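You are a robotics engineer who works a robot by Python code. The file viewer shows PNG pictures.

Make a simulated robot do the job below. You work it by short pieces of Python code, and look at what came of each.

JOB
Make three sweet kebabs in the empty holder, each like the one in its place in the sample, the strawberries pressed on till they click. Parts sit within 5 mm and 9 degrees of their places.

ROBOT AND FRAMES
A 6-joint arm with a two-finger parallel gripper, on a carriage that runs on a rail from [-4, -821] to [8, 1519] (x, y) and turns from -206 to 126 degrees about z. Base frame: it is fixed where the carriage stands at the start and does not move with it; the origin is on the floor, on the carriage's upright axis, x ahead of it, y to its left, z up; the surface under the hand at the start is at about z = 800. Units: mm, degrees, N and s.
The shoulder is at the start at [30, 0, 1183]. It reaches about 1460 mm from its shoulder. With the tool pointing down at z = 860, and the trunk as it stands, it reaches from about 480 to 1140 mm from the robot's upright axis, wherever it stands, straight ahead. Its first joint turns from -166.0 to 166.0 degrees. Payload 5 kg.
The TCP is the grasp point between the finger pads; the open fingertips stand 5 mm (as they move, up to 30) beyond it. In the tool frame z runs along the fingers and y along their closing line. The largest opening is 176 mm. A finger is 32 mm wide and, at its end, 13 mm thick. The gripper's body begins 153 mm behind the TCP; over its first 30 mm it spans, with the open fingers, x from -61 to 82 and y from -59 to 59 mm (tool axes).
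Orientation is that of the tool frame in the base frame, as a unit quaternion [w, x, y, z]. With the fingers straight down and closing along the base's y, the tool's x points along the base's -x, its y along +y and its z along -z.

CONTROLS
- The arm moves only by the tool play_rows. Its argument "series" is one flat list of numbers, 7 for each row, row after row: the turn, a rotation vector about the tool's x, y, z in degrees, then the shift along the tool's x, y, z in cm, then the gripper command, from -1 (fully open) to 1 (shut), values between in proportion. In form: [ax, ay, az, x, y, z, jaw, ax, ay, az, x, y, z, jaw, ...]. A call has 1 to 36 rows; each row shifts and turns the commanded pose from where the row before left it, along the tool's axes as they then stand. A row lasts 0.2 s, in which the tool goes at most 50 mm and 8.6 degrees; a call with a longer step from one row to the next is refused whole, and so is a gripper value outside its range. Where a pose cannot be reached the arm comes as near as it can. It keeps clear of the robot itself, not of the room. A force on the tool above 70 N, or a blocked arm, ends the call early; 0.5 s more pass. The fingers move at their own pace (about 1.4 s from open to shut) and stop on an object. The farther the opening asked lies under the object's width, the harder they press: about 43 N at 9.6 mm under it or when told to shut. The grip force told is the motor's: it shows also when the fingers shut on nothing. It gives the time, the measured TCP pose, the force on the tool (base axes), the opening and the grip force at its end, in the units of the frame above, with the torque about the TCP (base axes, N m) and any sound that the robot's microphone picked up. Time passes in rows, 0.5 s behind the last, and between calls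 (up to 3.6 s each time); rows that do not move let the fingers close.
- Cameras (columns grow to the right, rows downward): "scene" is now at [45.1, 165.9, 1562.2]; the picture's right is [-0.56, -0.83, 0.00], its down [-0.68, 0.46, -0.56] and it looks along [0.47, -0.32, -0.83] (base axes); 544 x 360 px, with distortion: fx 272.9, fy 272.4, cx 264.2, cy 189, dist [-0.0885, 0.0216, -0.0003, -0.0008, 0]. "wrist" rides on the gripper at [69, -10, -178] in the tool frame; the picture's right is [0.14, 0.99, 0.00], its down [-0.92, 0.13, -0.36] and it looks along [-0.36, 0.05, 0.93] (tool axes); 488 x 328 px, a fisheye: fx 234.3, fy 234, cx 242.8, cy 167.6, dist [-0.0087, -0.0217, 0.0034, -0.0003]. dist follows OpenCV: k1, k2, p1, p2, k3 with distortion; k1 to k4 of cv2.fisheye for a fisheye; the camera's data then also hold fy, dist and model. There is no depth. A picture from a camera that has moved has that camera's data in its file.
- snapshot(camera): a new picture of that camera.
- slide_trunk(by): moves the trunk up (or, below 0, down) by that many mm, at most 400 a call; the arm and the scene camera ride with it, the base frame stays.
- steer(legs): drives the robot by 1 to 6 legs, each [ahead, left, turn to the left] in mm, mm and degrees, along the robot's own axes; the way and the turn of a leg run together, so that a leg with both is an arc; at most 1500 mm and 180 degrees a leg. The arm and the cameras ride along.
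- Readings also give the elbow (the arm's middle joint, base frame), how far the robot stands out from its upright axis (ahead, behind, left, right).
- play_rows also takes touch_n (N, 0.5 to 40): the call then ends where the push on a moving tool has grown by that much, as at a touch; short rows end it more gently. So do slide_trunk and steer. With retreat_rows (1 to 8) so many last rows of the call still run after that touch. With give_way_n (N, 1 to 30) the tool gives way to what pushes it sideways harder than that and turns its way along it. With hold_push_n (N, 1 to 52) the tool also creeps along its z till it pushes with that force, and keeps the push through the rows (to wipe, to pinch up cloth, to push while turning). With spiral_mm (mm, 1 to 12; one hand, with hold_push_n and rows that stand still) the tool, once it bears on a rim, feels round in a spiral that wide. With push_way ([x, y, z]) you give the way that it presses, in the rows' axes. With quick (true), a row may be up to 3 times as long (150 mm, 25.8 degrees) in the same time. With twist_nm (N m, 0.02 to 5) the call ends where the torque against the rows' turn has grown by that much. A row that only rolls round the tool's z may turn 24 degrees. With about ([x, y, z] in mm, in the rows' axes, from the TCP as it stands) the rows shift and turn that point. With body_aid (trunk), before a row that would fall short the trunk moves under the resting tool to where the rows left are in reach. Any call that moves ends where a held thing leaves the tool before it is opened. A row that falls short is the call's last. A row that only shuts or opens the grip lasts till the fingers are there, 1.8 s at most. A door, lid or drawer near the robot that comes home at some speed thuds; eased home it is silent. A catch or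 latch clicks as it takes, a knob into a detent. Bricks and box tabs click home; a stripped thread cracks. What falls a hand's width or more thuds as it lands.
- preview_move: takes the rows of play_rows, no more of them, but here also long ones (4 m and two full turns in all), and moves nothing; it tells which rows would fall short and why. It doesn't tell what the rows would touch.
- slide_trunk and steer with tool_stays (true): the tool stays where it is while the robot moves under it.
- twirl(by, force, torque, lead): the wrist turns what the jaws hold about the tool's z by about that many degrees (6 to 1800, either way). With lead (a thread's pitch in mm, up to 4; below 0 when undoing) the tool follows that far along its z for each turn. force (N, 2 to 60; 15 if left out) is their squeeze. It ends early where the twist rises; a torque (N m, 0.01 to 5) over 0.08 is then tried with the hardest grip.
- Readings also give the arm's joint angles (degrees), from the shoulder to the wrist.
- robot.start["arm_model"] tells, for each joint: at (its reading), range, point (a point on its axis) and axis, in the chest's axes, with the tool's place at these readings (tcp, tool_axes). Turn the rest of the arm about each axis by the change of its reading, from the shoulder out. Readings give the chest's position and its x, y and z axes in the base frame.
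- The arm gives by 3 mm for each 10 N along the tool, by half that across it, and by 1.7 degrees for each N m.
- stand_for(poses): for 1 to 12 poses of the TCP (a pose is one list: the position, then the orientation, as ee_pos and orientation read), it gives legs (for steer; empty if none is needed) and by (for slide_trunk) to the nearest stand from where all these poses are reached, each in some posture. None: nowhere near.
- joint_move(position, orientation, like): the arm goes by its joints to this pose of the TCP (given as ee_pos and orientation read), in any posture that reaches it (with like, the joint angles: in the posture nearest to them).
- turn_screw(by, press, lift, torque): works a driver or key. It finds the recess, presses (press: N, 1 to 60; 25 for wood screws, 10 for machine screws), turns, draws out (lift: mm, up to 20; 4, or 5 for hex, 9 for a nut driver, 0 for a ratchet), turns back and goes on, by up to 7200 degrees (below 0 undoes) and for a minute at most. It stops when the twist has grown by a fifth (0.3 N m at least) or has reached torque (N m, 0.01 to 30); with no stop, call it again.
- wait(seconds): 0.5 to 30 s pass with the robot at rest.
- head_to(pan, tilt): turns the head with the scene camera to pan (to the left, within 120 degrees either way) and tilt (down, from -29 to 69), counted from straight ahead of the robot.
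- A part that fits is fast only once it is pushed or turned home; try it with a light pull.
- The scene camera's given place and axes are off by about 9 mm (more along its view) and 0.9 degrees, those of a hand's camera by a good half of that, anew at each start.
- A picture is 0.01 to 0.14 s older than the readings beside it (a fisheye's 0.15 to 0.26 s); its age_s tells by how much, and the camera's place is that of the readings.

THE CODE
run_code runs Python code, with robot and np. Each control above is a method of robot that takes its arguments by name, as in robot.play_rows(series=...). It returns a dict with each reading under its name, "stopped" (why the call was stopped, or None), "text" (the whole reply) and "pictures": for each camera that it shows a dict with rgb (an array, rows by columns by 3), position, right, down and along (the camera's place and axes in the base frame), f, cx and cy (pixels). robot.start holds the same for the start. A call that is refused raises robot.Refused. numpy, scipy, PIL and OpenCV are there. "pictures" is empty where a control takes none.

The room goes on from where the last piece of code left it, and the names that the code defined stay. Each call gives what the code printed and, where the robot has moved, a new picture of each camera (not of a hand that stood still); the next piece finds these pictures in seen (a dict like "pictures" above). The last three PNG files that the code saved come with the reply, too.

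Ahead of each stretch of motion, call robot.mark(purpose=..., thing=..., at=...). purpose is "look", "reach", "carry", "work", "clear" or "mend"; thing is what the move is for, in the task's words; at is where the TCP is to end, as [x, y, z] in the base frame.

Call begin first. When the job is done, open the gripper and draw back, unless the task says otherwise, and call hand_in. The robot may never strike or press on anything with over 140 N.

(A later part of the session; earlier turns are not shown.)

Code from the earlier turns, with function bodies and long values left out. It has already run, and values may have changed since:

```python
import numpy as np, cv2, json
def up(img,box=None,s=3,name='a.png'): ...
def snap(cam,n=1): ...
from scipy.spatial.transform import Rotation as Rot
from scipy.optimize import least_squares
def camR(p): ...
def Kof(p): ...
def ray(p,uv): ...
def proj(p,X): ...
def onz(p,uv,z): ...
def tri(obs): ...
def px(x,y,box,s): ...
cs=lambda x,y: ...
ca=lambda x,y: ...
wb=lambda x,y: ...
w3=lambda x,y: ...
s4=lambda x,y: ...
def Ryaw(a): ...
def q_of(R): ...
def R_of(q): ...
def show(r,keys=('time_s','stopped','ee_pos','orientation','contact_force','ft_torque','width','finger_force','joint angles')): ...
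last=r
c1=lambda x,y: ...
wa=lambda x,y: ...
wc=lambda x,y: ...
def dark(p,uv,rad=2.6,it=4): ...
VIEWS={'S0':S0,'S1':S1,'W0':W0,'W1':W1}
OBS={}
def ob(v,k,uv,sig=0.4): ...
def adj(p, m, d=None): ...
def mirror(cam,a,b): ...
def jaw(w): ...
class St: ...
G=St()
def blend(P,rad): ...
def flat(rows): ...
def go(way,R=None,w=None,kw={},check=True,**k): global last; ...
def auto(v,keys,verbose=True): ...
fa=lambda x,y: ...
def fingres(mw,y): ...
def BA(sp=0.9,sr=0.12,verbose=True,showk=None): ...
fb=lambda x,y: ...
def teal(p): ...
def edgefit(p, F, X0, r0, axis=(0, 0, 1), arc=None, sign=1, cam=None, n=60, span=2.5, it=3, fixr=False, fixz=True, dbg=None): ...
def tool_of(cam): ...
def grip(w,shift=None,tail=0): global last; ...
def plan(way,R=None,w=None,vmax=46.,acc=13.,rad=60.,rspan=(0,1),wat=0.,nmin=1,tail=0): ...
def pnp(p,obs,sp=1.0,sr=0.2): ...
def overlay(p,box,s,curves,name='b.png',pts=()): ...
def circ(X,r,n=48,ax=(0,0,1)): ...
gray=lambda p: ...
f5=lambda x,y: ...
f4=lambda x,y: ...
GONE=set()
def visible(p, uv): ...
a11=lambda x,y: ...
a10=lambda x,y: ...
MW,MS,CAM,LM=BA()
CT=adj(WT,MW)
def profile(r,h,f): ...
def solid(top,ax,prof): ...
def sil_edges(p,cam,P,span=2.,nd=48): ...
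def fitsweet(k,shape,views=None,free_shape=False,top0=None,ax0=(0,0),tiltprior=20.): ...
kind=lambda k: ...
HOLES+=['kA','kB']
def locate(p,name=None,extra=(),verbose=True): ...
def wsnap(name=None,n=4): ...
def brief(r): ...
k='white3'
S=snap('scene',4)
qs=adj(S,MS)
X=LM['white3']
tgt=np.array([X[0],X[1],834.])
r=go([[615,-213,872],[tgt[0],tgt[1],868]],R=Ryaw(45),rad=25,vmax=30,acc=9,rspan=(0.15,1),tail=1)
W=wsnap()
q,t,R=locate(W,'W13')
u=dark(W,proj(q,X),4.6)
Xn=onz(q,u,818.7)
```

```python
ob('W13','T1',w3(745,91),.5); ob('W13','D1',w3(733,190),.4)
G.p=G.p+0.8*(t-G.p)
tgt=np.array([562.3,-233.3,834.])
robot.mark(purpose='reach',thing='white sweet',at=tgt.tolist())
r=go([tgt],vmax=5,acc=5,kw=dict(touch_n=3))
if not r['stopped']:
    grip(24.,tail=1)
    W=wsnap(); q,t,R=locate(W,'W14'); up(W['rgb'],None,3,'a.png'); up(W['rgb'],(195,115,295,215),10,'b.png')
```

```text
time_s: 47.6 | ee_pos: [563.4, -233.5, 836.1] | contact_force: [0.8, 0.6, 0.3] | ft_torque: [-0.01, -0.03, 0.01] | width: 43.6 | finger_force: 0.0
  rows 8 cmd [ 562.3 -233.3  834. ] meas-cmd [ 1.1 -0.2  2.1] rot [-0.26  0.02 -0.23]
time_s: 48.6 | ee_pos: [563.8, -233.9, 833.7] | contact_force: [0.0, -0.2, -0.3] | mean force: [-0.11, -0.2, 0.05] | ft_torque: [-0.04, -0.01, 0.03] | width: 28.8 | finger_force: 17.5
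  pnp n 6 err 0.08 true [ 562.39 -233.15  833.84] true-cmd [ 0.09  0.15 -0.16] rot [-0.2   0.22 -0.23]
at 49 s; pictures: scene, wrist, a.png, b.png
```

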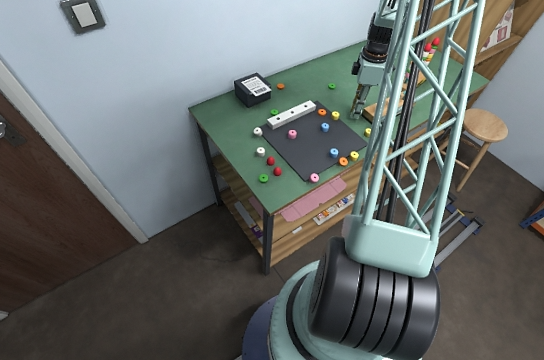

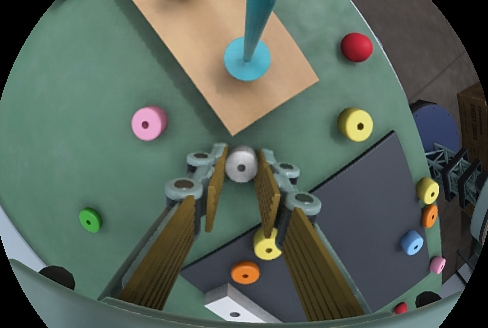

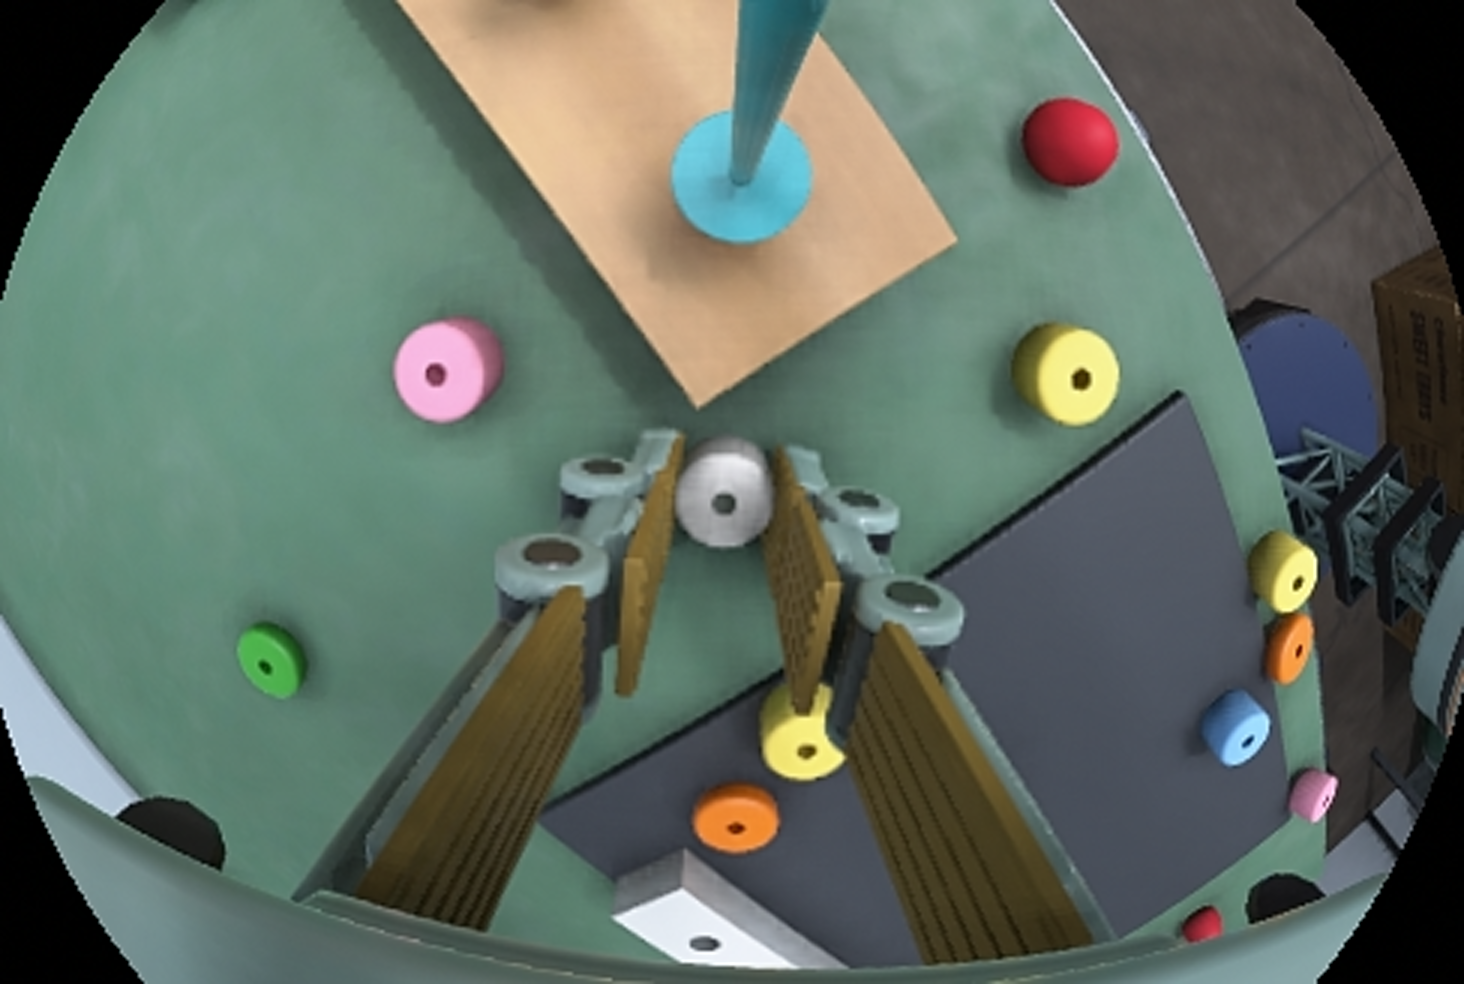

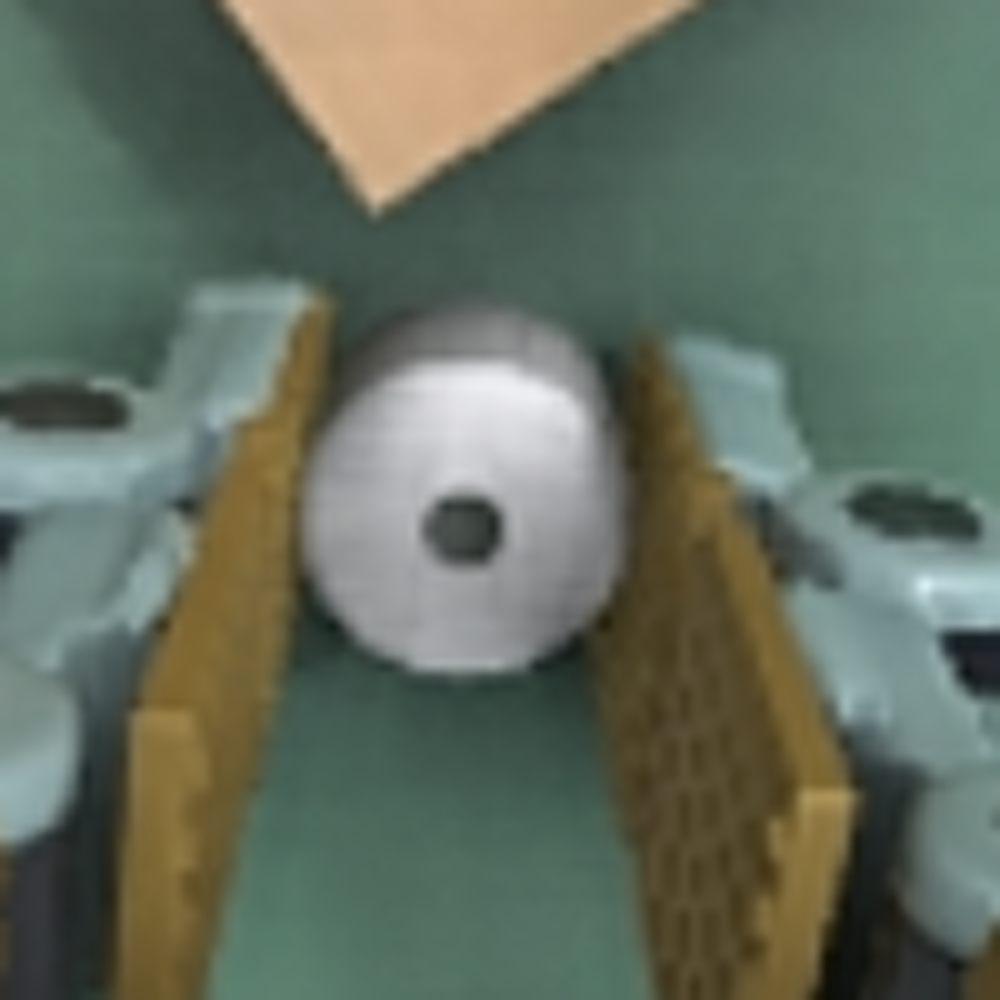

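```python
def inhand(W,ztop,guess=None):
    # hole centre of the held sweet in the tool frame, given its depth
    g=proj(CT,[0,0,ztop] if guess is None else guess); u=dark(W,g,5.6,it=6)
    X=onz(CT,u,ztop)
    X2,rr,uv,e=edgefit(W,gray(W),X,3.5,sign=-1,cam=CT,span=1.5)
    print('  in hand',X,X2,'r %.2f e %.2f'%(rr,e)); return X2
ztop=(R.T@(LM['white3']-t))[2]; HT=inhand(W,ztop); GONE.add('white3')
TIP={3:LM['T3'].copy(),2:LM['T2'].copy(),1:np.array([506.5,-300.4,978.])}
G.p=G.p+0.7*(t-G.p)
hov=np.array([TIP[3][0]+18,TIP[3][1],1035.])
robot.mark(purpose='carry',thing='white sweet',at=[TIP[3][0],TIP[3][1],903])
r=go([[566,-236,960],[560,-420,1042],hov],R=Ryaw(0),rad=[60,60],rspan=(0.15,.95),tail=2)
W=wsnap(); q,t,R=locate(W,'W15'); up(W['rgb'],None,3,'a.png')
HT=inhand(W,ztop)
overlay(W,(205,105,285,195),11,[],pts=[(proj(q,TIP[3]),(255,0,0)),(proj(CT,HT),(255,0,0)),(proj(q,LM['D3']),(255,0,0))])
```

```text
in hand [-0.32  0.18 15.14] [-0.23 -0.16 15.14] r 3.42 e 0.16
time_s: 51.6 | ee_pos: [516.9, -461.1, 1036.7] | contact_force: [-0.8, -0.3, 0.3] | mean force: [-0.32, -0.4, -0.15] | ft_torque: [0.0, 0.01, -0.01] | width: 28.8 | finger_force: 16.9
  rows 14 cmd [ 515.91 -460.33 1035.  ] meas-cmd [ 0.99 -0.77  1.7 ] rot [ 0.    0.11 -0.11]
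  pnp n 11 err 0.04 true [ 516.86 -459.1  1034.99] true-cmd [ 0.95  1.23 -0.01] rot [ 0.03  0.19 -0.28]
  in hand [ 0.19  0.23 15.14] [-0.24 -0.13 15.14] r 3.43 e 0.16
at 52 s; pictures: scene, wrist, a.png, b.png
```

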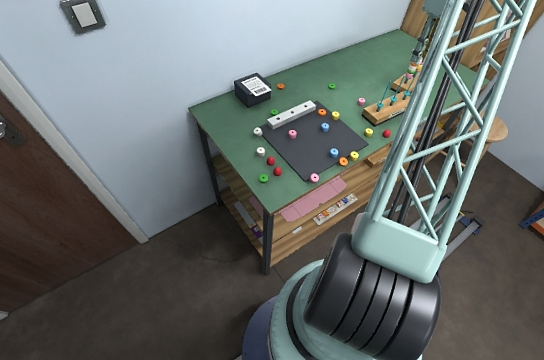

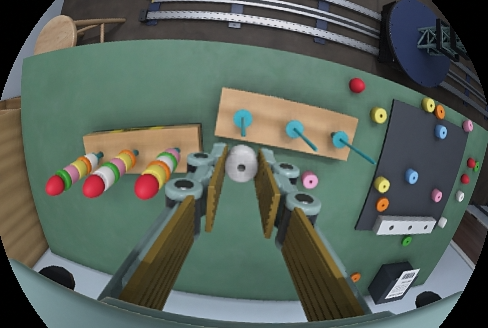

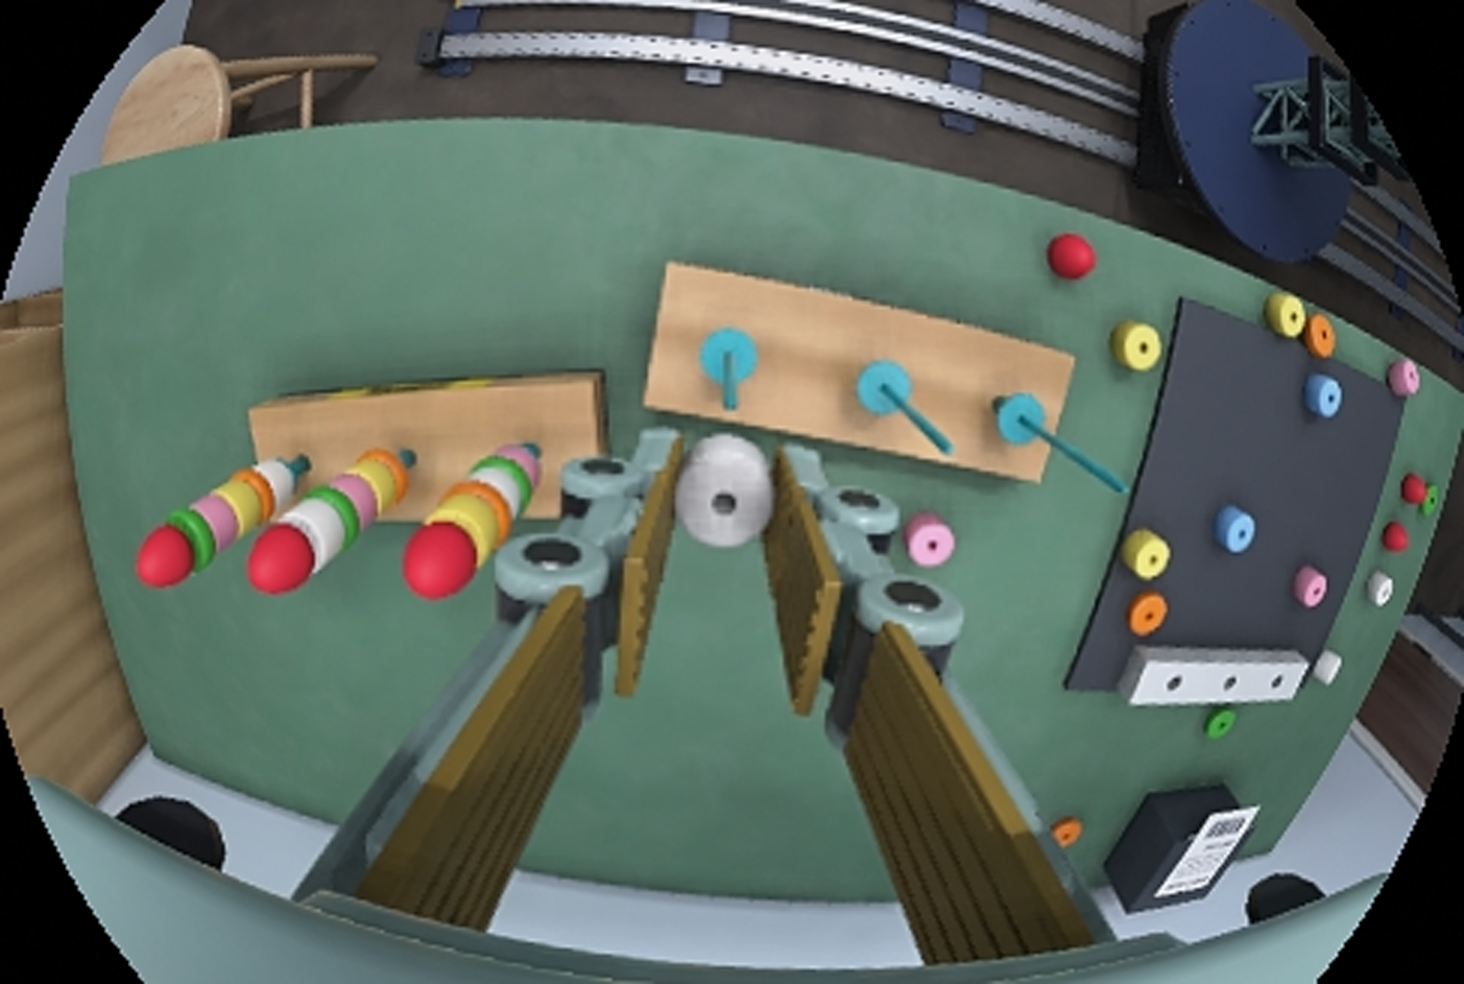

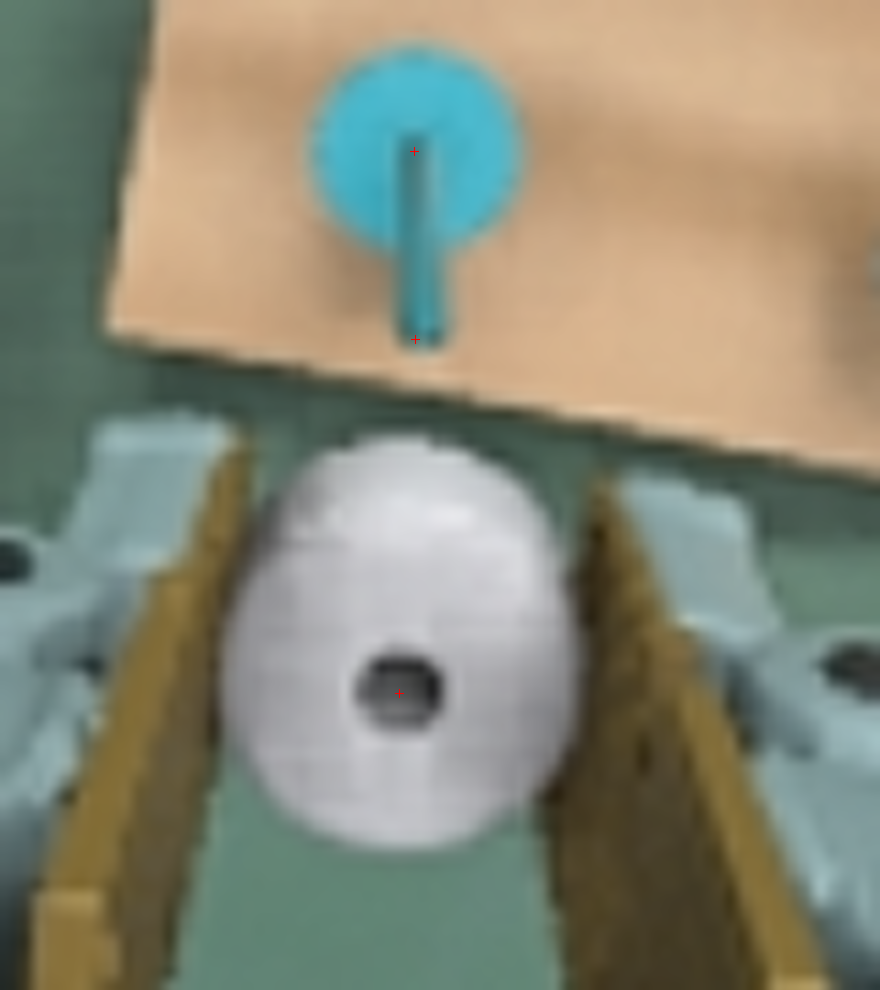

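```python
def rodprof(L=30.,c=4.5,r=2.5,r0=1.1):
    a=np.linspace(0,np.pi/2,4)
    return np.r_[np.c_[r0*np.sin(a),r0*np.cos(a)],[[r,-c],[r,-L]]]
def fittip(p,cam,tip,base,L=60.,dbg=None,freez=False):
    tip=np.array(tip,float); F=teal(p)
    for it in range(3):
        ax=tip-base; P=solid(tip,ax,rodprof(L)); uv=proj(cam,P); ut=proj(cam,tip); ub=proj(cam,tip-ax/np.linalg.norm(ax)*L)
        E,N,wt=sil_edges(p,cam,P,span=2.2 if it==0 else 1.3,nd=60)
        dr=(ut-ub)/np.linalg.norm(ut-ub); wt=wt*(N@dr>-0.15)*((E-ub)@dr>0.25*np.linalg.norm(ut-ub))
        def f(x):
            T=tip+[x[0],x[1],0]; uv=proj(cam,solid(T,T-base,rodprof(L))); return np.r_[wt*((uv@N.T).max(0)+x[2]-(E*N).sum(1)),x[2]*2]
        s=least_squares(f,[0,0,0],loss='soft_l1',f_scale=.3); tip=tip+[s.x[0],s.x[1],0]
    if dbg is not None: dbg.append((E[wt>0.2],(255,0,0)))
    return tip,s.x[2],np.sqrt(np.mean(s.fun**2))
BASE={3:np.array([497.2,-460.5,834.]),2:np.array([501.8,-380.4,834.]),1:np.array([506.3,-300.4,834.])}
for v in ('W7','W8','W10','W11','W15'):
    print(v,[fittip(VIEWS[v],CAM[v],TIP[j],BASE[j],L=40) for j in ((3,) if v in('W7','W8') else (3,2) if v!='W15' else (3,2,1))])
dbg=[]; T,_,_=fittip(W,q,TIP[3],BASE[3],dbg=dbg); print(T)
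overlay(W,(228,110,258,145),24,dbg,pts=[(proj(q,T),(255,255,0))])
print('T1',tri([(CAM['W13'],OBS[('W13','T1')][0]),(q,w3(1123,490))]))
```

```text
W7 [(array([ 497.88, -460.33,  977.39]), np.float64(-0.009106557199183858), np.float64(0.10451879212733732))]
W8 [(array([ 497.82, -460.38,  977.39]), np.float64(-0.1700094150487652), np.float64(0.20798888386493974))]
W10 [(array([ 497.58, -460.51,  977.39]), np.float64(-0.1357777652892356), np.float64(0.16378903836559328)), (array([ 502.18, -379.92,  978.55]), np.float64(-0.046524670722132955), np.float64(0.13399989405335114))]
W11 [(array([ 497.97, -461.39,  977.39]), np.float64(-0.15763295360562354), np.float64(0.1023647907210152)), (array([ 501.89, -379.71,  978.55]), np.float64(-0.21975279715731222), np.float64(0.10362333003477761))]
W15 [(array([ 497.76, -459.77,  977.39]), np.float64(-0.10945602316916458), np.float64(0.07501636265048263)), (array([ 501.97, -380.67,  978.55]), np.float64(-0.24767259040040954), np.float64(0.26353538647885777)), (array([ 507.33, -301.09,  978.  ]), np.float64(-0.5524237855347425), np.float64(0.21386998580118602))]
[ 497.73 -459.73  977.39]
T1 (array([ 506.69, -300.45,  977.44]), [np.float64(1.5742186649171426), np.float64(0.3524091057446332)])
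at 52 s; pictures: b.png
```

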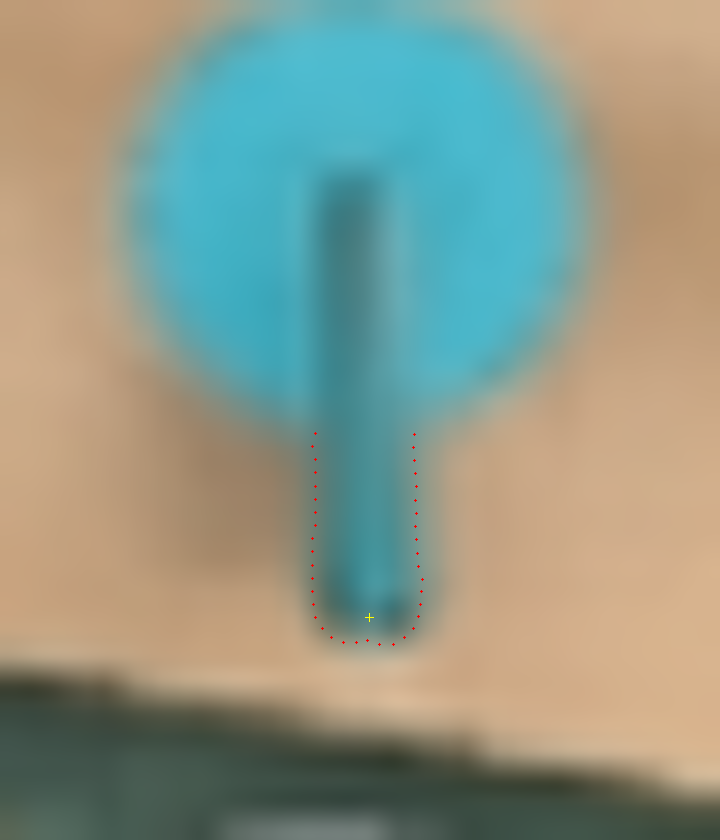

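```python
TIP[1]=np.array([506.7,-300.45,977.5]); TIP[2][2]=977.7; TIP[3][2]=977.5
HC,HR=23.2,11.3
SEAT={1:865.3,2:865.3,3:865.3}
def thread(T,j,t,R,hb,gap=1.0,touch=3.,zend=None):
    # T tip (this view's frame), hb: bottom of the hole in the tool frame
    cur=t+R@hb; G.p=t.copy(); d=T-cur
    a=G.p+[d[0],d[1],0]; zoff=t[2]-cur[2]
    a[2]=T[2]+1.1+zoff+7
    zend=SEAT[j]+gap+zoff if zend is None else zend
    fr=(T[2]-SEAT[j])/(T[2]-BASE[j][2])*0.5
    e=np.array([a[0]+(BASE[j][0]-T[0])*fr,a[1]+(BASE[j][1]-T[1])*fr,zend])
    b=np.array([a[0],a[1],a[2]-20]); print('  shift',d[:2],'end',e)
    way=[a,b,e] if b[2]>e[2]+3 else [a,e]
    return go(way,rad=3,vmax=5,acc=5,kw=dict(touch_n=touch),tail=1)
r=thread(T,3,t,R,np.array([HT[0],HT[1],HT[2]+HC]))
W=wsnap(); q,t,R=locate(W,'W16'); up(W['rgb'],None,3,'a.png'); up(W['rgb'],(195,115,295,235),9,'b.png')
```

```text
shift [-19.24  -0.51] end [ 497.41 -459.91  904.64]
time_s: 58.5 | ee_pos: [498.3, -462.0, 906.9] | contact_force: [1.6, -0.1, -0.3] | ft_torque: [-0.03, 0.0, 0.0] | width: 28.8 | finger_force: 16.1 | stopped in row 31: the force on the tool changed by as much as was asked; the commanded pose now lies on the row's line, as far along as the tool got
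  rows 31 cmd [ 498.3 -462.   906.9] meas-cmd [0. 0. 0.] rot [ 0.    0.11 -0.11]
  pnp n 5 err 0.08 true [ 497.08 -461.36  905.79] true-cmd [-1.22  0.64 -1.11] rot [ 0.    0.18 -0.21]
at 58 s; pictures: scene, wrist, a.png, b.png
```

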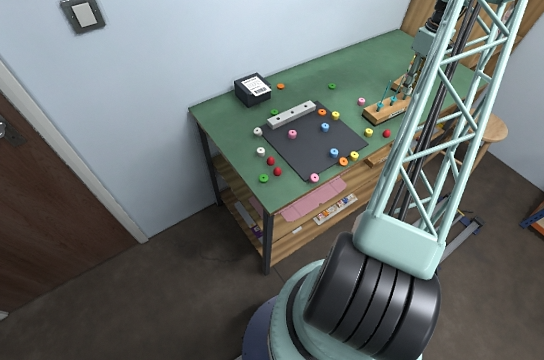

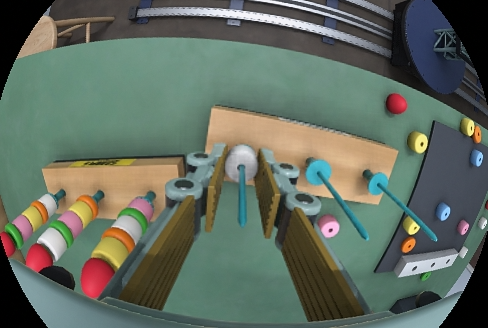

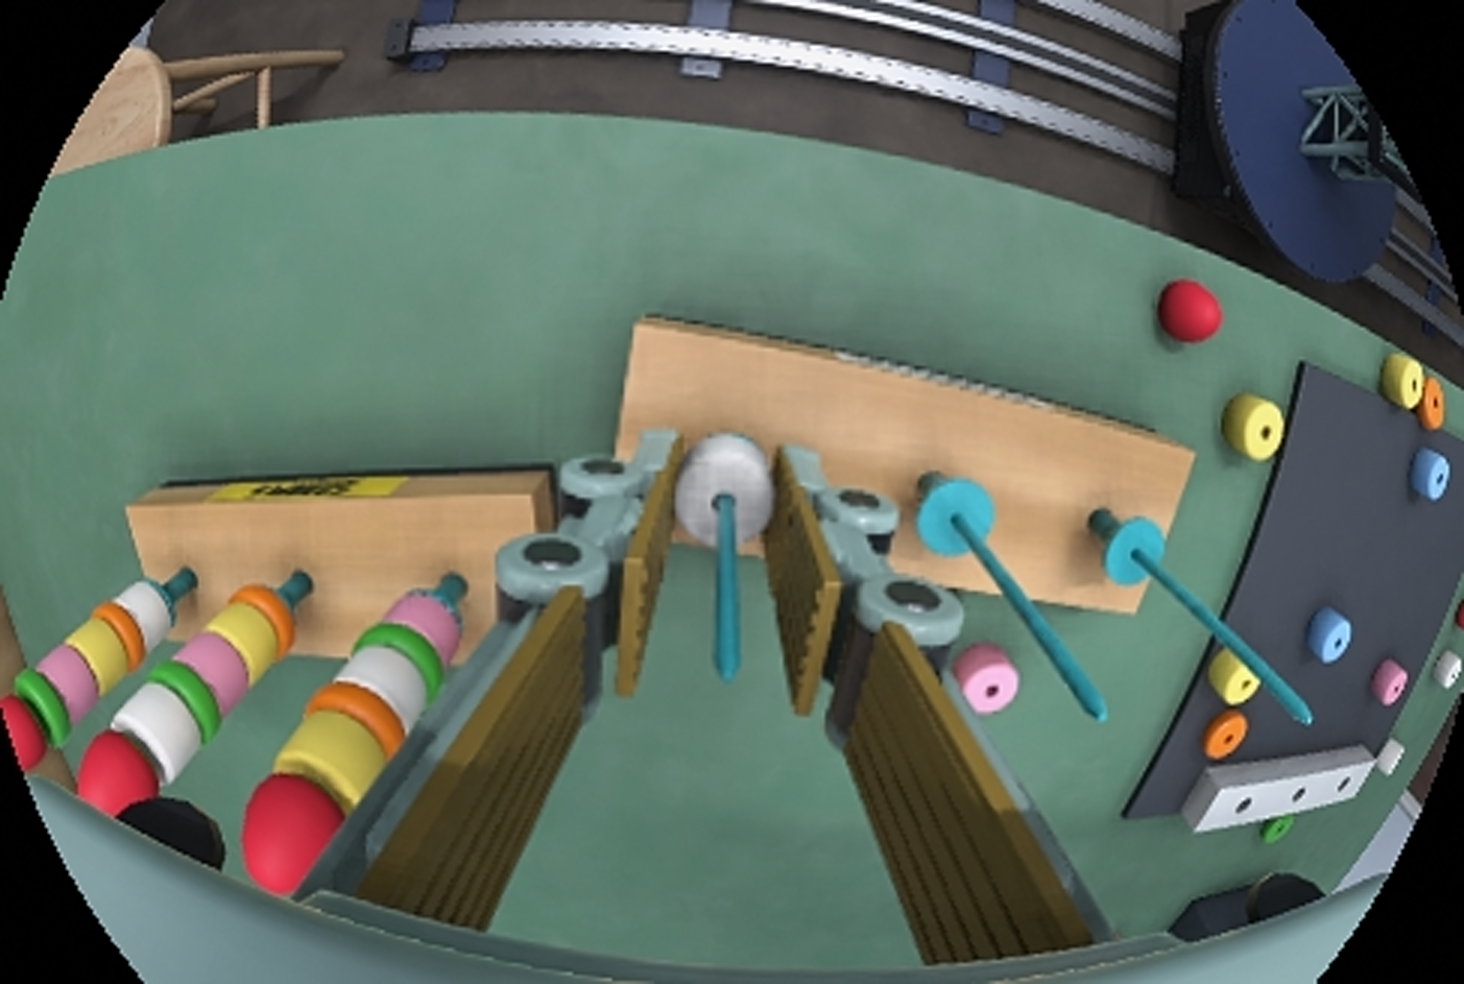

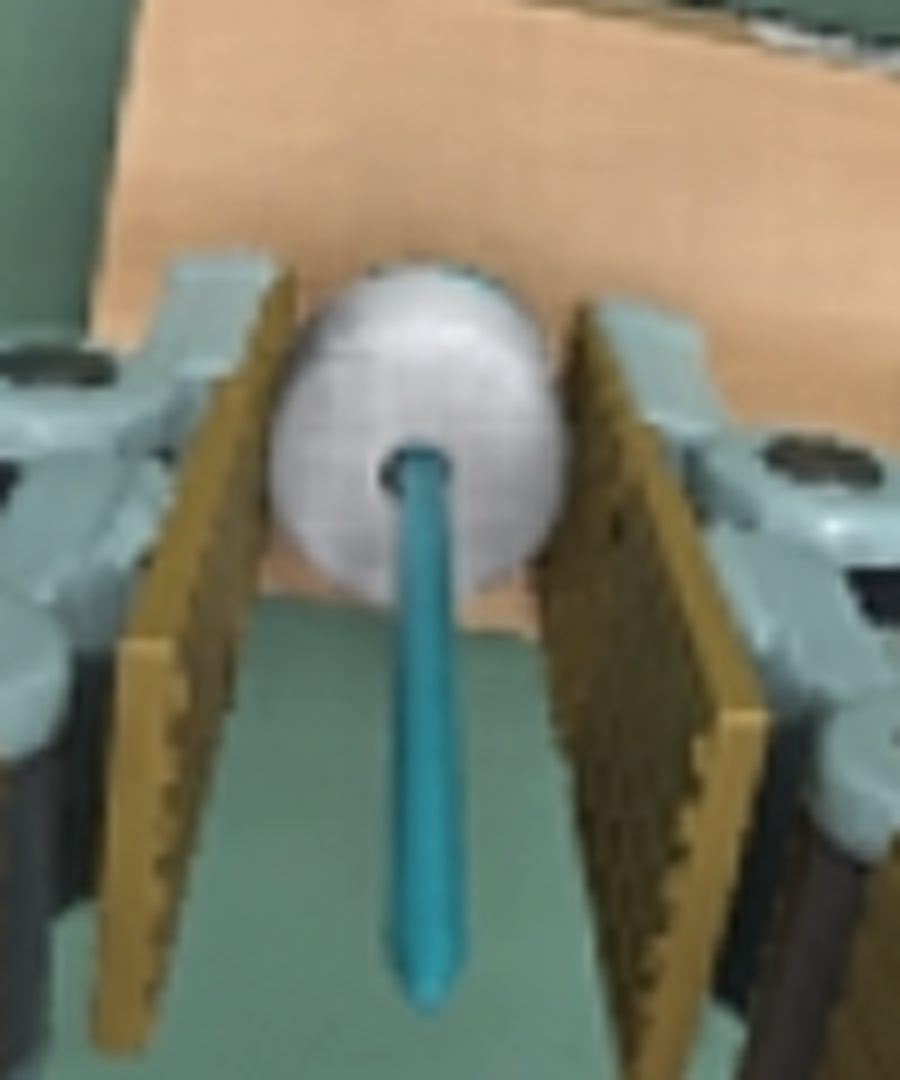

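```python
HC,HR=24.,12.
NAME={'white':'white sweet','pink':'pink sweet','yel':'yellow sweet','or':'orange ring','gr':'green ring','s':'strawberry'}
isring=lambda k:kind(k) in('or','gr')
def colour_ok(W,cam,X,k,ax=(0,0,1)):
    uv=proj(cam,circ(X,8.5,16,ax)); c=np.median(W['rgb'][np.round(uv[:,1]).astype(int),np.round(uv[:,0]).astype(int)].astype(float),0)
    r_,g_,b_=c/c.max()
    got='white' if min(r_,g_,b_)>.82 else 'gr' if g_==1 and r_<.6 and b_<.55 else 'yel' if b_<.65 and g_>.82 else 'or' if r_==1 and b_<.45 else 'pink' if r_==1 and b_>g_ else '?'
    return got==kind(k),c
def findsweet(W,q,k,ax=(0,0,1)):
    X=LM[k]; d=np.linalg.norm(X-q['position']); u=dark(W,proj(q,X),3.5*234/d+1.4,it=6); X1=onz(q,u,X[2])
    X2,rr,uv,e=edgefit(W,gray(W),X1,3.45,axis=ax,sign=-1,cam=q,span=1.5)
    ok,c=colour_ok(W,q,X2,k,ax); print('  found',k,X2,'moved',X2-X,'r %.2f e %.2f'%(rr,e),ok,c)
    if not ok or np.linalg.norm(X2-X)>4 or not 2.7<rr<4.2: raise Exception('sweet not where expected')
    return X2
def sync(t,f=0.7): G.p=G.p+f*(t-G.p)
def release(k,out=1):
    robot.mark(purpose='clear',thing=NAME[kind(k)],at=(G.p+G.R@[-55*out,0,-15]).tolist()); grip(44.)
def reach(k,via=(),R=None,w=None,out=1,depth=None,rspan=(0.2,.95),rad=None):
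    global W,q,t,Rt,DEPTH
    R=Ryaw(0) if R is None else R; ax=-R[:,2]; X=LM[k]
    DEPTH=depth if depth is not None else (8.5 if isring(k) else 17.)
    tgt=X+ax*(30.2-DEPTH); hov=X+ax*(30.2+16)
    robot.mark(purpose='reach',thing=NAME[kind(k)],at=tgt.tolist())
    e=G.R@np.array([-55.*out,0,0]); e[2]=12
    way=[G.p+e]+[np.array(v,float) for v in via]+[hov+ax*35,hov]
    go(way,R=R,w=w,wat=0.4,rad=rad or [25]+[50]*len(via)+[45],rspan=rspan,tail=1)
    W=wsnap(); q,t,Rt=locate(W)
def take(k,ax=None,squeeze=5.):
    global W,q,t,Rt,ZT,HT
    axs=-G.R[:,2] if ax is None else np.array(ax,float)
    X=findsweet(W,q,k,axs); G.p=t.copy()
    tgt=X-G.R[:,2]*(30.2-DEPTH); rows,p,R,w=plan([tgt],vmax=12,acc=6)
    w=(32.5 if isring(k) else 29.)-squeeze
    rows=np.r_[rows,[[0]*6+[jaw(G.w)]],[[0]*6+[jaw(w)]]*2]
    global last
    last=robot.play_rows(series=flat(rows)); brief(last); G.p=p; G.w=w
    if last['stopped']: raise Exception('stopped')
    GONE.add(k); W=wsnap(); q,t,Rt=locate(W); sync(t)
    ZT=(Rt.T@(X-t))[2]; HT=inhand(W,ZT)
    if not (26<last['width']<34.5 and last['finger_force']>8): raise Exception('grip odd')
def carry(k,j,via=(),R=None,rspan=(0.15,.95),hb=None,rad=None):
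    global W,q,t,Rt,HT,T,HB
    R=Ryaw(0) if R is None else R; h=HR if isring(k) else HC
    hb0=np.array([HT[0],HT[1],HT[2]+h]) if hb is None else hb
    camdir=R[:,0].copy(); camdir[2]=0; camdir/=np.linalg.norm(camdir)
    hov=TIP[j]+[0,0,20.]-camdir*(20 if isring(k) else 18)-R@hb0
    robot.mark(purpose='carry',thing=NAME[kind(k)],at=(np.r_[TIP[j][:2],SEAT[j]]-R@hb0).tolist())
    way=[G.p-G.R[:,2]*70]+[np.array(v,float) for v in via]+[hov]
    go(way,R=R,rad=rad or [45]+[60]*len(via),rspan=rspan,tail=2)
    W=wsnap(); q,t,Rt=locate(W); old=HT; HT=inhand(W,ZT,guess=HT); HB=hb0+(HT-old)
    dbg=[]; T,b_,e=fittip(W,q,TIP[j],BASE[j],dbg=dbg,L=min(60,TIP[j][2]-SEAT[j]-3)); print('  tip',T,'moved',T-TIP[j],'bias %.2f e %.2f'%(b_,e))
    overlay(W,(205,105,285,195),8,dbg,pts=[(proj(q,T),(255,255,0)),(proj(CT,HT),(255,0,0))])
SEAT[3]=889.8
G.p=np.array([497.2,-461.,905.3])
release('white3')
reach('or2',via=[])
take('or2')
carry('or2',3,via=[[575,-400,1040]])
```

```text
time_s: 59.0 | ee_pos: [498.3, -462.0, 906.9] | contact_force: [-0.8, 0.5, -0.3] | mean force: [0.08, 0.17, 0.24] | ft_torque: [0.0, 0.01, -0.02] | width: 44.2 | finger_force: 0.0
time_s: 62.0 | ee_pos: [646.4, -121.0, 860.0] | contact_force: [0.3, -0.7, -0.1] | ft_torque: [-0.03, 0.0, 0.03] | width: 44.2 | finger_force: 0.1
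  rows 14 cmd [ 643.56 -120.63  860.73] meas-cmd [ 2.84 -0.37 -0.73] rot [-0.11  0.23 -0.11]
  pnp n 6 err 0.09 true [ 645.75 -120.46  861.19] true-cmd [2.19 0.17 0.46] rot [-0.16  0.26 -0.18]
  found or2 [ 643.72 -120.69  814.53] moved [ 0.16 -0.07  0.  ] r 3.43 e 0.19 True [203.5 109.5  42.5]
time_s: 64.3 | ee_pos: [643.8, -122.7, 837.9] | contact_force: [-0.5, 0.6, 2.2] | mean force: [0.2, 0.51, 2.28] | ft_torque: [0.02, 0.04, 0.02] | width: 29.9 | finger_force: 8.8
  pnp n 5 err 0.08 true [ 642.77 -121.91  835.68] true-cmd [-0.95 -1.22 -0.55] rot [-0.02  0.17 -0.15]
  in hand [ 0.33 -0.32 21.14] [-0.17 -0.28 21.14] r 3.54 e 0.14
time_s: 67.8 | ee_pos: [519.6, -459.5, 1032.7] | contact_force: [0.4, -0.6, -0.8] | mean force: [0.12, -0.3, -0.29] | ft_torque: [-0.02, 0.0, -0.01] | width: 29.9 | finger_force: 8.9
  rows 16 cmd [ 517.74 -460.05 1030.64] meas-cmd [1.86 0.55 2.06] rot [ 0.    0.11 -0.11]
  pnp n 10 err 0.08 true [ 517.08 -457.58 1030.8 ] true-cmd [-0.66  2.47  0.16] rot [ 0.07  0.06 -0.22]
  in hand [-0.89  0.28 21.14] [ 0.2  -0.32 21.14] r 3.71 e 0.12
  tip [ 496.93 -459.34  977.5 ] moved [-0.98  0.99  0.  ] bias -0.15 e 0.12
at 68 s; pictures: scene, wrist, b.png
```

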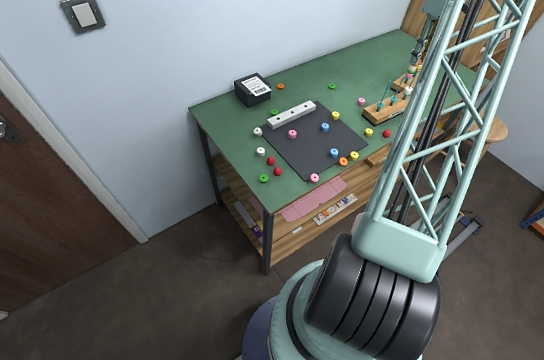

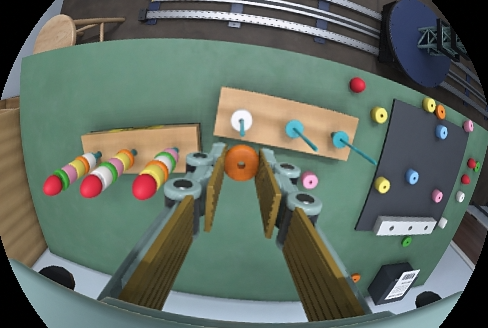

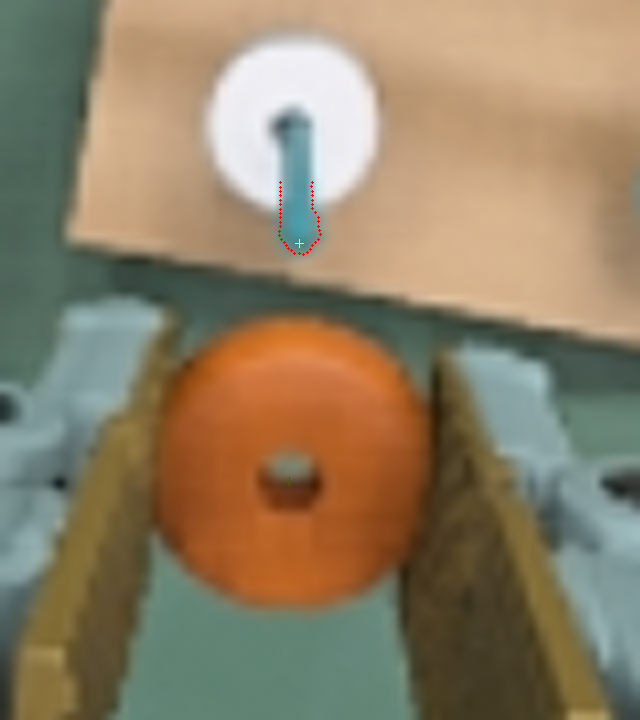

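```python
def put(k,j,gap=1.2,hb=None):
    global W,q,t,Rt
    hb=HB if hb is None else hb; h=HR if isring(k) else HC
    r=thread(T,j,t,Rt,hb,gap=gap); pe=G.Pn[-1].copy()
    W=wsnap(); q,t,Rt=locate(W); zb=(t+Rt@hb)[2]; print('  bottom at %.1f, seat %.1f'%(zb,SEAT[j]))
    if r['stopped']: G.p=t.copy()
    else: sync(t)
    up(W['rgb'],(195,115,295,235),5,'a.png')
    if abs(zb-SEAT[j])>4.5: raise Exception('not down')
    SEAT[j]+=h
HB[:2]=[0,-0.3]
put('or2',3)
```

```text
shift [-20.11  -1.5 ] end [ 497.05 -459.44  924.14]
time_s: 73.4 | ee_pos: [497.6, -461.0, 924.4] | contact_force: [0.0, 0.8, -0.3] | ft_torque: [-0.02, -0.01, -0.02] | width: 29.9 | finger_force: 8.7
  rows 26 cmd [ 497.05 -459.44  924.14] meas-cmd [ 0.55 -1.56  0.26] rot [ 0.    0.11 -0.11]
  pnp n 6 err 0.09 true [ 496.81 -459.99  924.03] true-cmd [-0.24 -0.56 -0.11] rot [-0.05  0.21 -0.13]
  bottom at 890.9, seat 889.8
at 73 s; pictures: scene, wrist, a.png
```

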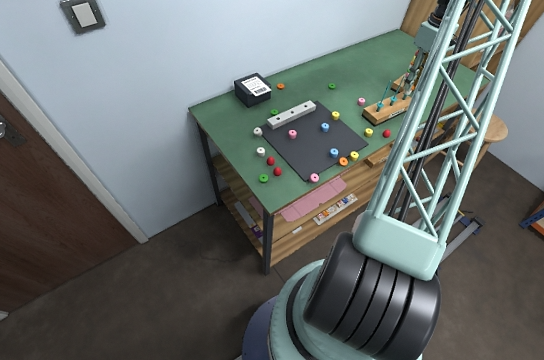

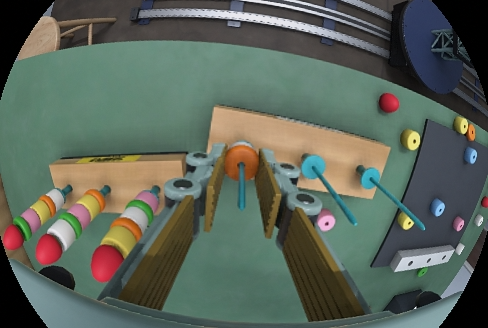

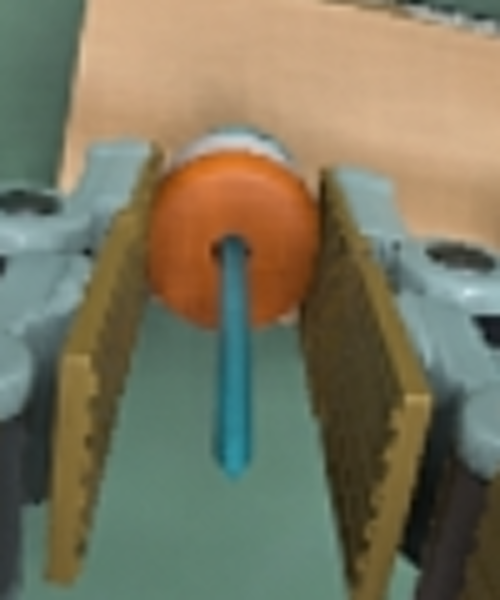

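```python
release('or2'); reach('yel1'); take('yel1'); carry('yel1',3,via=[[570,-400,1043]])
```

```text
time_s: 74.1 | ee_pos: [497.6, -461.0, 924.4] | contact_force: [-0.1, -0.2, 0.0] | mean force: [-0.19, -0.21, 0.21] | ft_torque: [0.01, 0.03, -0.01] | width: 44.2 | finger_force: 0.0
time_s: 77.2 | ee_pos: [596.3, -150.4, 873.5] | contact_force: [0.0, 0.4, 0.1] | ft_torque: [0.06, 0.05, 0.01] | width: 44.2 | finger_force: 0.0
  rows 13 cmd [ 593.36 -147.32  872.95] meas-cmd [ 2.94 -3.08  0.55] rot [-0.11  0.11 -0.11]
  pnp n 7 err 0.09 true [ 594.24 -148.31  872.42] true-cmd [ 0.87 -0.99 -0.53] rot [-0.11  0.21 -0.23]
  found yel1 [ 593.4  -147.03  826.75] moved [0.03 0.29 0.  ] r 3.37 e 0.21 True [200.5 185.   90.5]
time_s: 79.4 | ee_pos: [593.4, -147.7, 840.7] | contact_force: [-0.4, -0.3, 0.4] | mean force: [-0.03, 0.41, -0.13] | ft_torque: [0.01, -0.01, 0.02] | width: 28.9 | finger_force: 16.6
  pnp n 4 err 0.07 true [ 591.77 -147.07  839.34] true-cmd [-1.63 -0.04 -0.6 ] rot [-0.15  0.26 -0.18]
  in hand [-1.67 -0.34 12.59] [-1.82 -0.17 12.59] r 3.44 e 0.17
time_s: 82.6 | ee_pos: [514.1, -460.3, 1034.9] | contact_force: [0.7, 0.8, -0.4] | mean force: [-0.18, 0.1, -0.2] | ft_torque: [0.01, -0.04, -0.03] | width: 28.9 | finger_force: 16.1
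  rows 15 cmd [ 514.1  -460.16 1034.09] meas-cmd [ 0.   -0.14  0.81] rot [-0.11  0.11 -0.11]
  pnp n 9 err 0.05 true [ 513.83 -460.89 1035.02] true-cmd [-0.27 -0.73  0.93] rot [-0.07  0.17 -0.19]
  in hand [-1.5  -0.03 12.59] [-1.78 -0.16 12.59] r 3.45 e 0.16
  tip [ 497.55 -460.73  977.5 ] moved [-0.36 -0.4   0.  ] bias 0.03 e 0.16
at 83 s; pictures: scene, wrist, b.png
```

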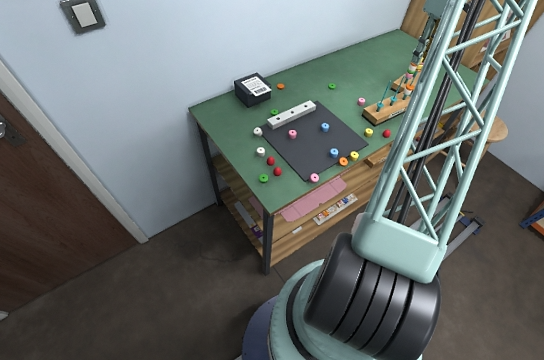

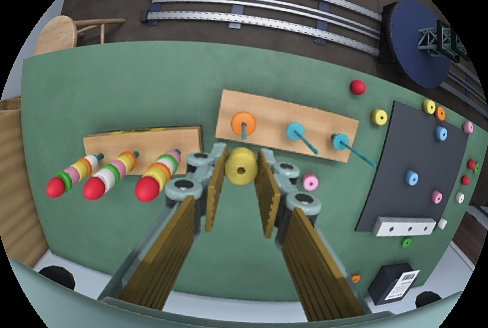

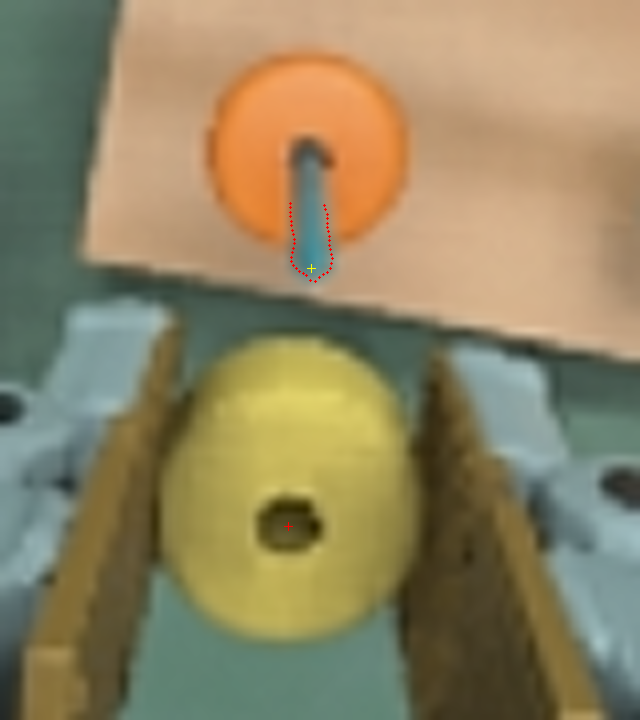

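```python
put('yel1',3)
release('yel1'); reach('pink3'); take('pink3'); carry('pink3',3,via=[[580,-400,1043]])
```

```text
shift [-17.95   0.36] end [ 495.79 -460.46  939.59]
time_s: 87.4 | ee_pos: [499.4, -459.8, 940.4] | contact_force: [-1.0, 0.5, 0.4] | ft_torque: [0.02, 0.06, -0.02] | width: 28.9 | finger_force: 16.9
  rows 23 cmd [ 495.79 -460.46  939.59] meas-cmd [3.61 0.66 0.81] rot [ 0.    0.11 -0.11]
  pnp n 6 err 0.06 true [ 496.81 -459.76  940.74] true-cmd [1.02 0.7  1.14] rot [-0.16  0.3  -0.17]
  bottom at 904.1, seat 901.8
time_s: 88.0 | ee_pos: [499.4, -459.8, 940.2] | contact_force: [0.4, 0.7, 0.0] | mean force: [-0.04, -0.19, 0.11] | ft_torque: [-0.01, -0.03, 0.05] | width: 44.0 | finger_force: 0.0
time_s: 90.4 | ee_pos: [606.2, -317.1, 865.4] | contact_force: [0.2, -0.2, 1.3] | ft_torque: [0.0, 0.02, 0.02] | width: 44.0 | finger_force: 0.1
  rows 10 cmd [ 604.18 -316.5   865.05] meas-cmd [ 2.02 -0.6   0.35] rot [-0.11  0.11 -0.11]
  pnp n 4 err 0.05 true [ 605.59 -316.67  864.14] true-cmd [ 1.42 -0.18 -0.91] rot [-0.33  0.35 -0.15]
  found pink3 [ 604.89 -316.77  818.85] moved [ 0.72 -0.27  0.  ] r 3.33 e 0.15 True [193.  128.5 160. ]
time_s: 92.3 | ee_pos: [604.3, -317.1, 832.3] | contact_force: [0.3, 0.3, 0.7] | mean force: [0.39, 0.26, -0.16] | ft_torque: [0.0, -0.02, 0.03] | width: 26.3 | finger_force: 7.1
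  pnp n 3 err 0.05 true [ 603.33 -317.45  831.91] true-cmd [-1.56 -0.68 -0.14] rot [-0.24  0.25 -0.15]
  in hand [-1.24  0.05 13.05] [-1.58 -0.11 13.05] r 3.61 e 0.13
Traceback (most recent call last):
  File "code42", line 3, in <module>
    release('yel1'); reach('pink3'); take('pink3'); carry('pink3',3,via=[[580,-400,1043]])
                                     ~~~~^^^^^^^^^
  File "code39", line 41, in take
    if not (26<last['width']<34.5 and last['finger_force']>8): raise Exception('grip odd')
                                                               ^^^^^^^^^^^^^^^^^^^^^^^^^^^
Exception: grip odd
at 92 s; pictures: scene, wrist, a.png
```

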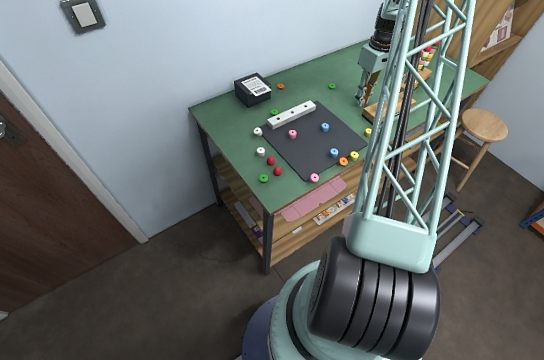

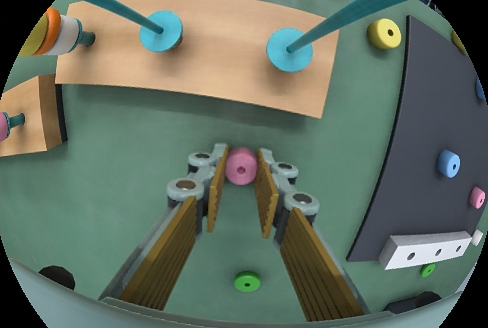

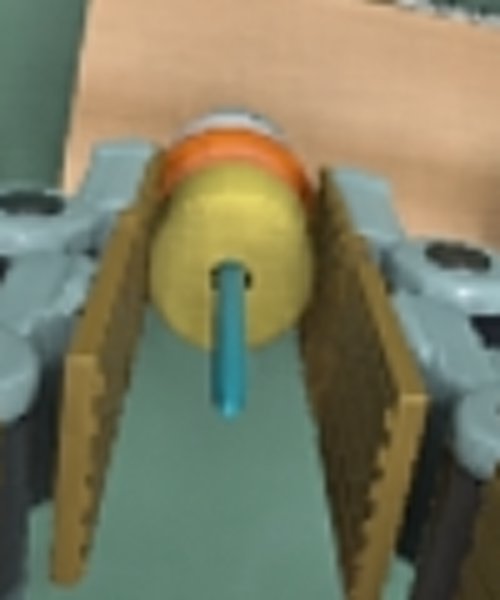

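```python
up(W['rgb'],(205,125,285,205),10,'b.png')
print(edgefit(W,W['rgb'][...,0].astype(float),HT+[0,0,3],14,cam=CT,span=2,arc=[(120,240)]))
```

```text
(array([-2.98, -0.05, 16.05]), np.float64(13.908697605140604), array([240.55, 170.11]), 0.12487188476041543)
at 92 s; pictures: b.png
```

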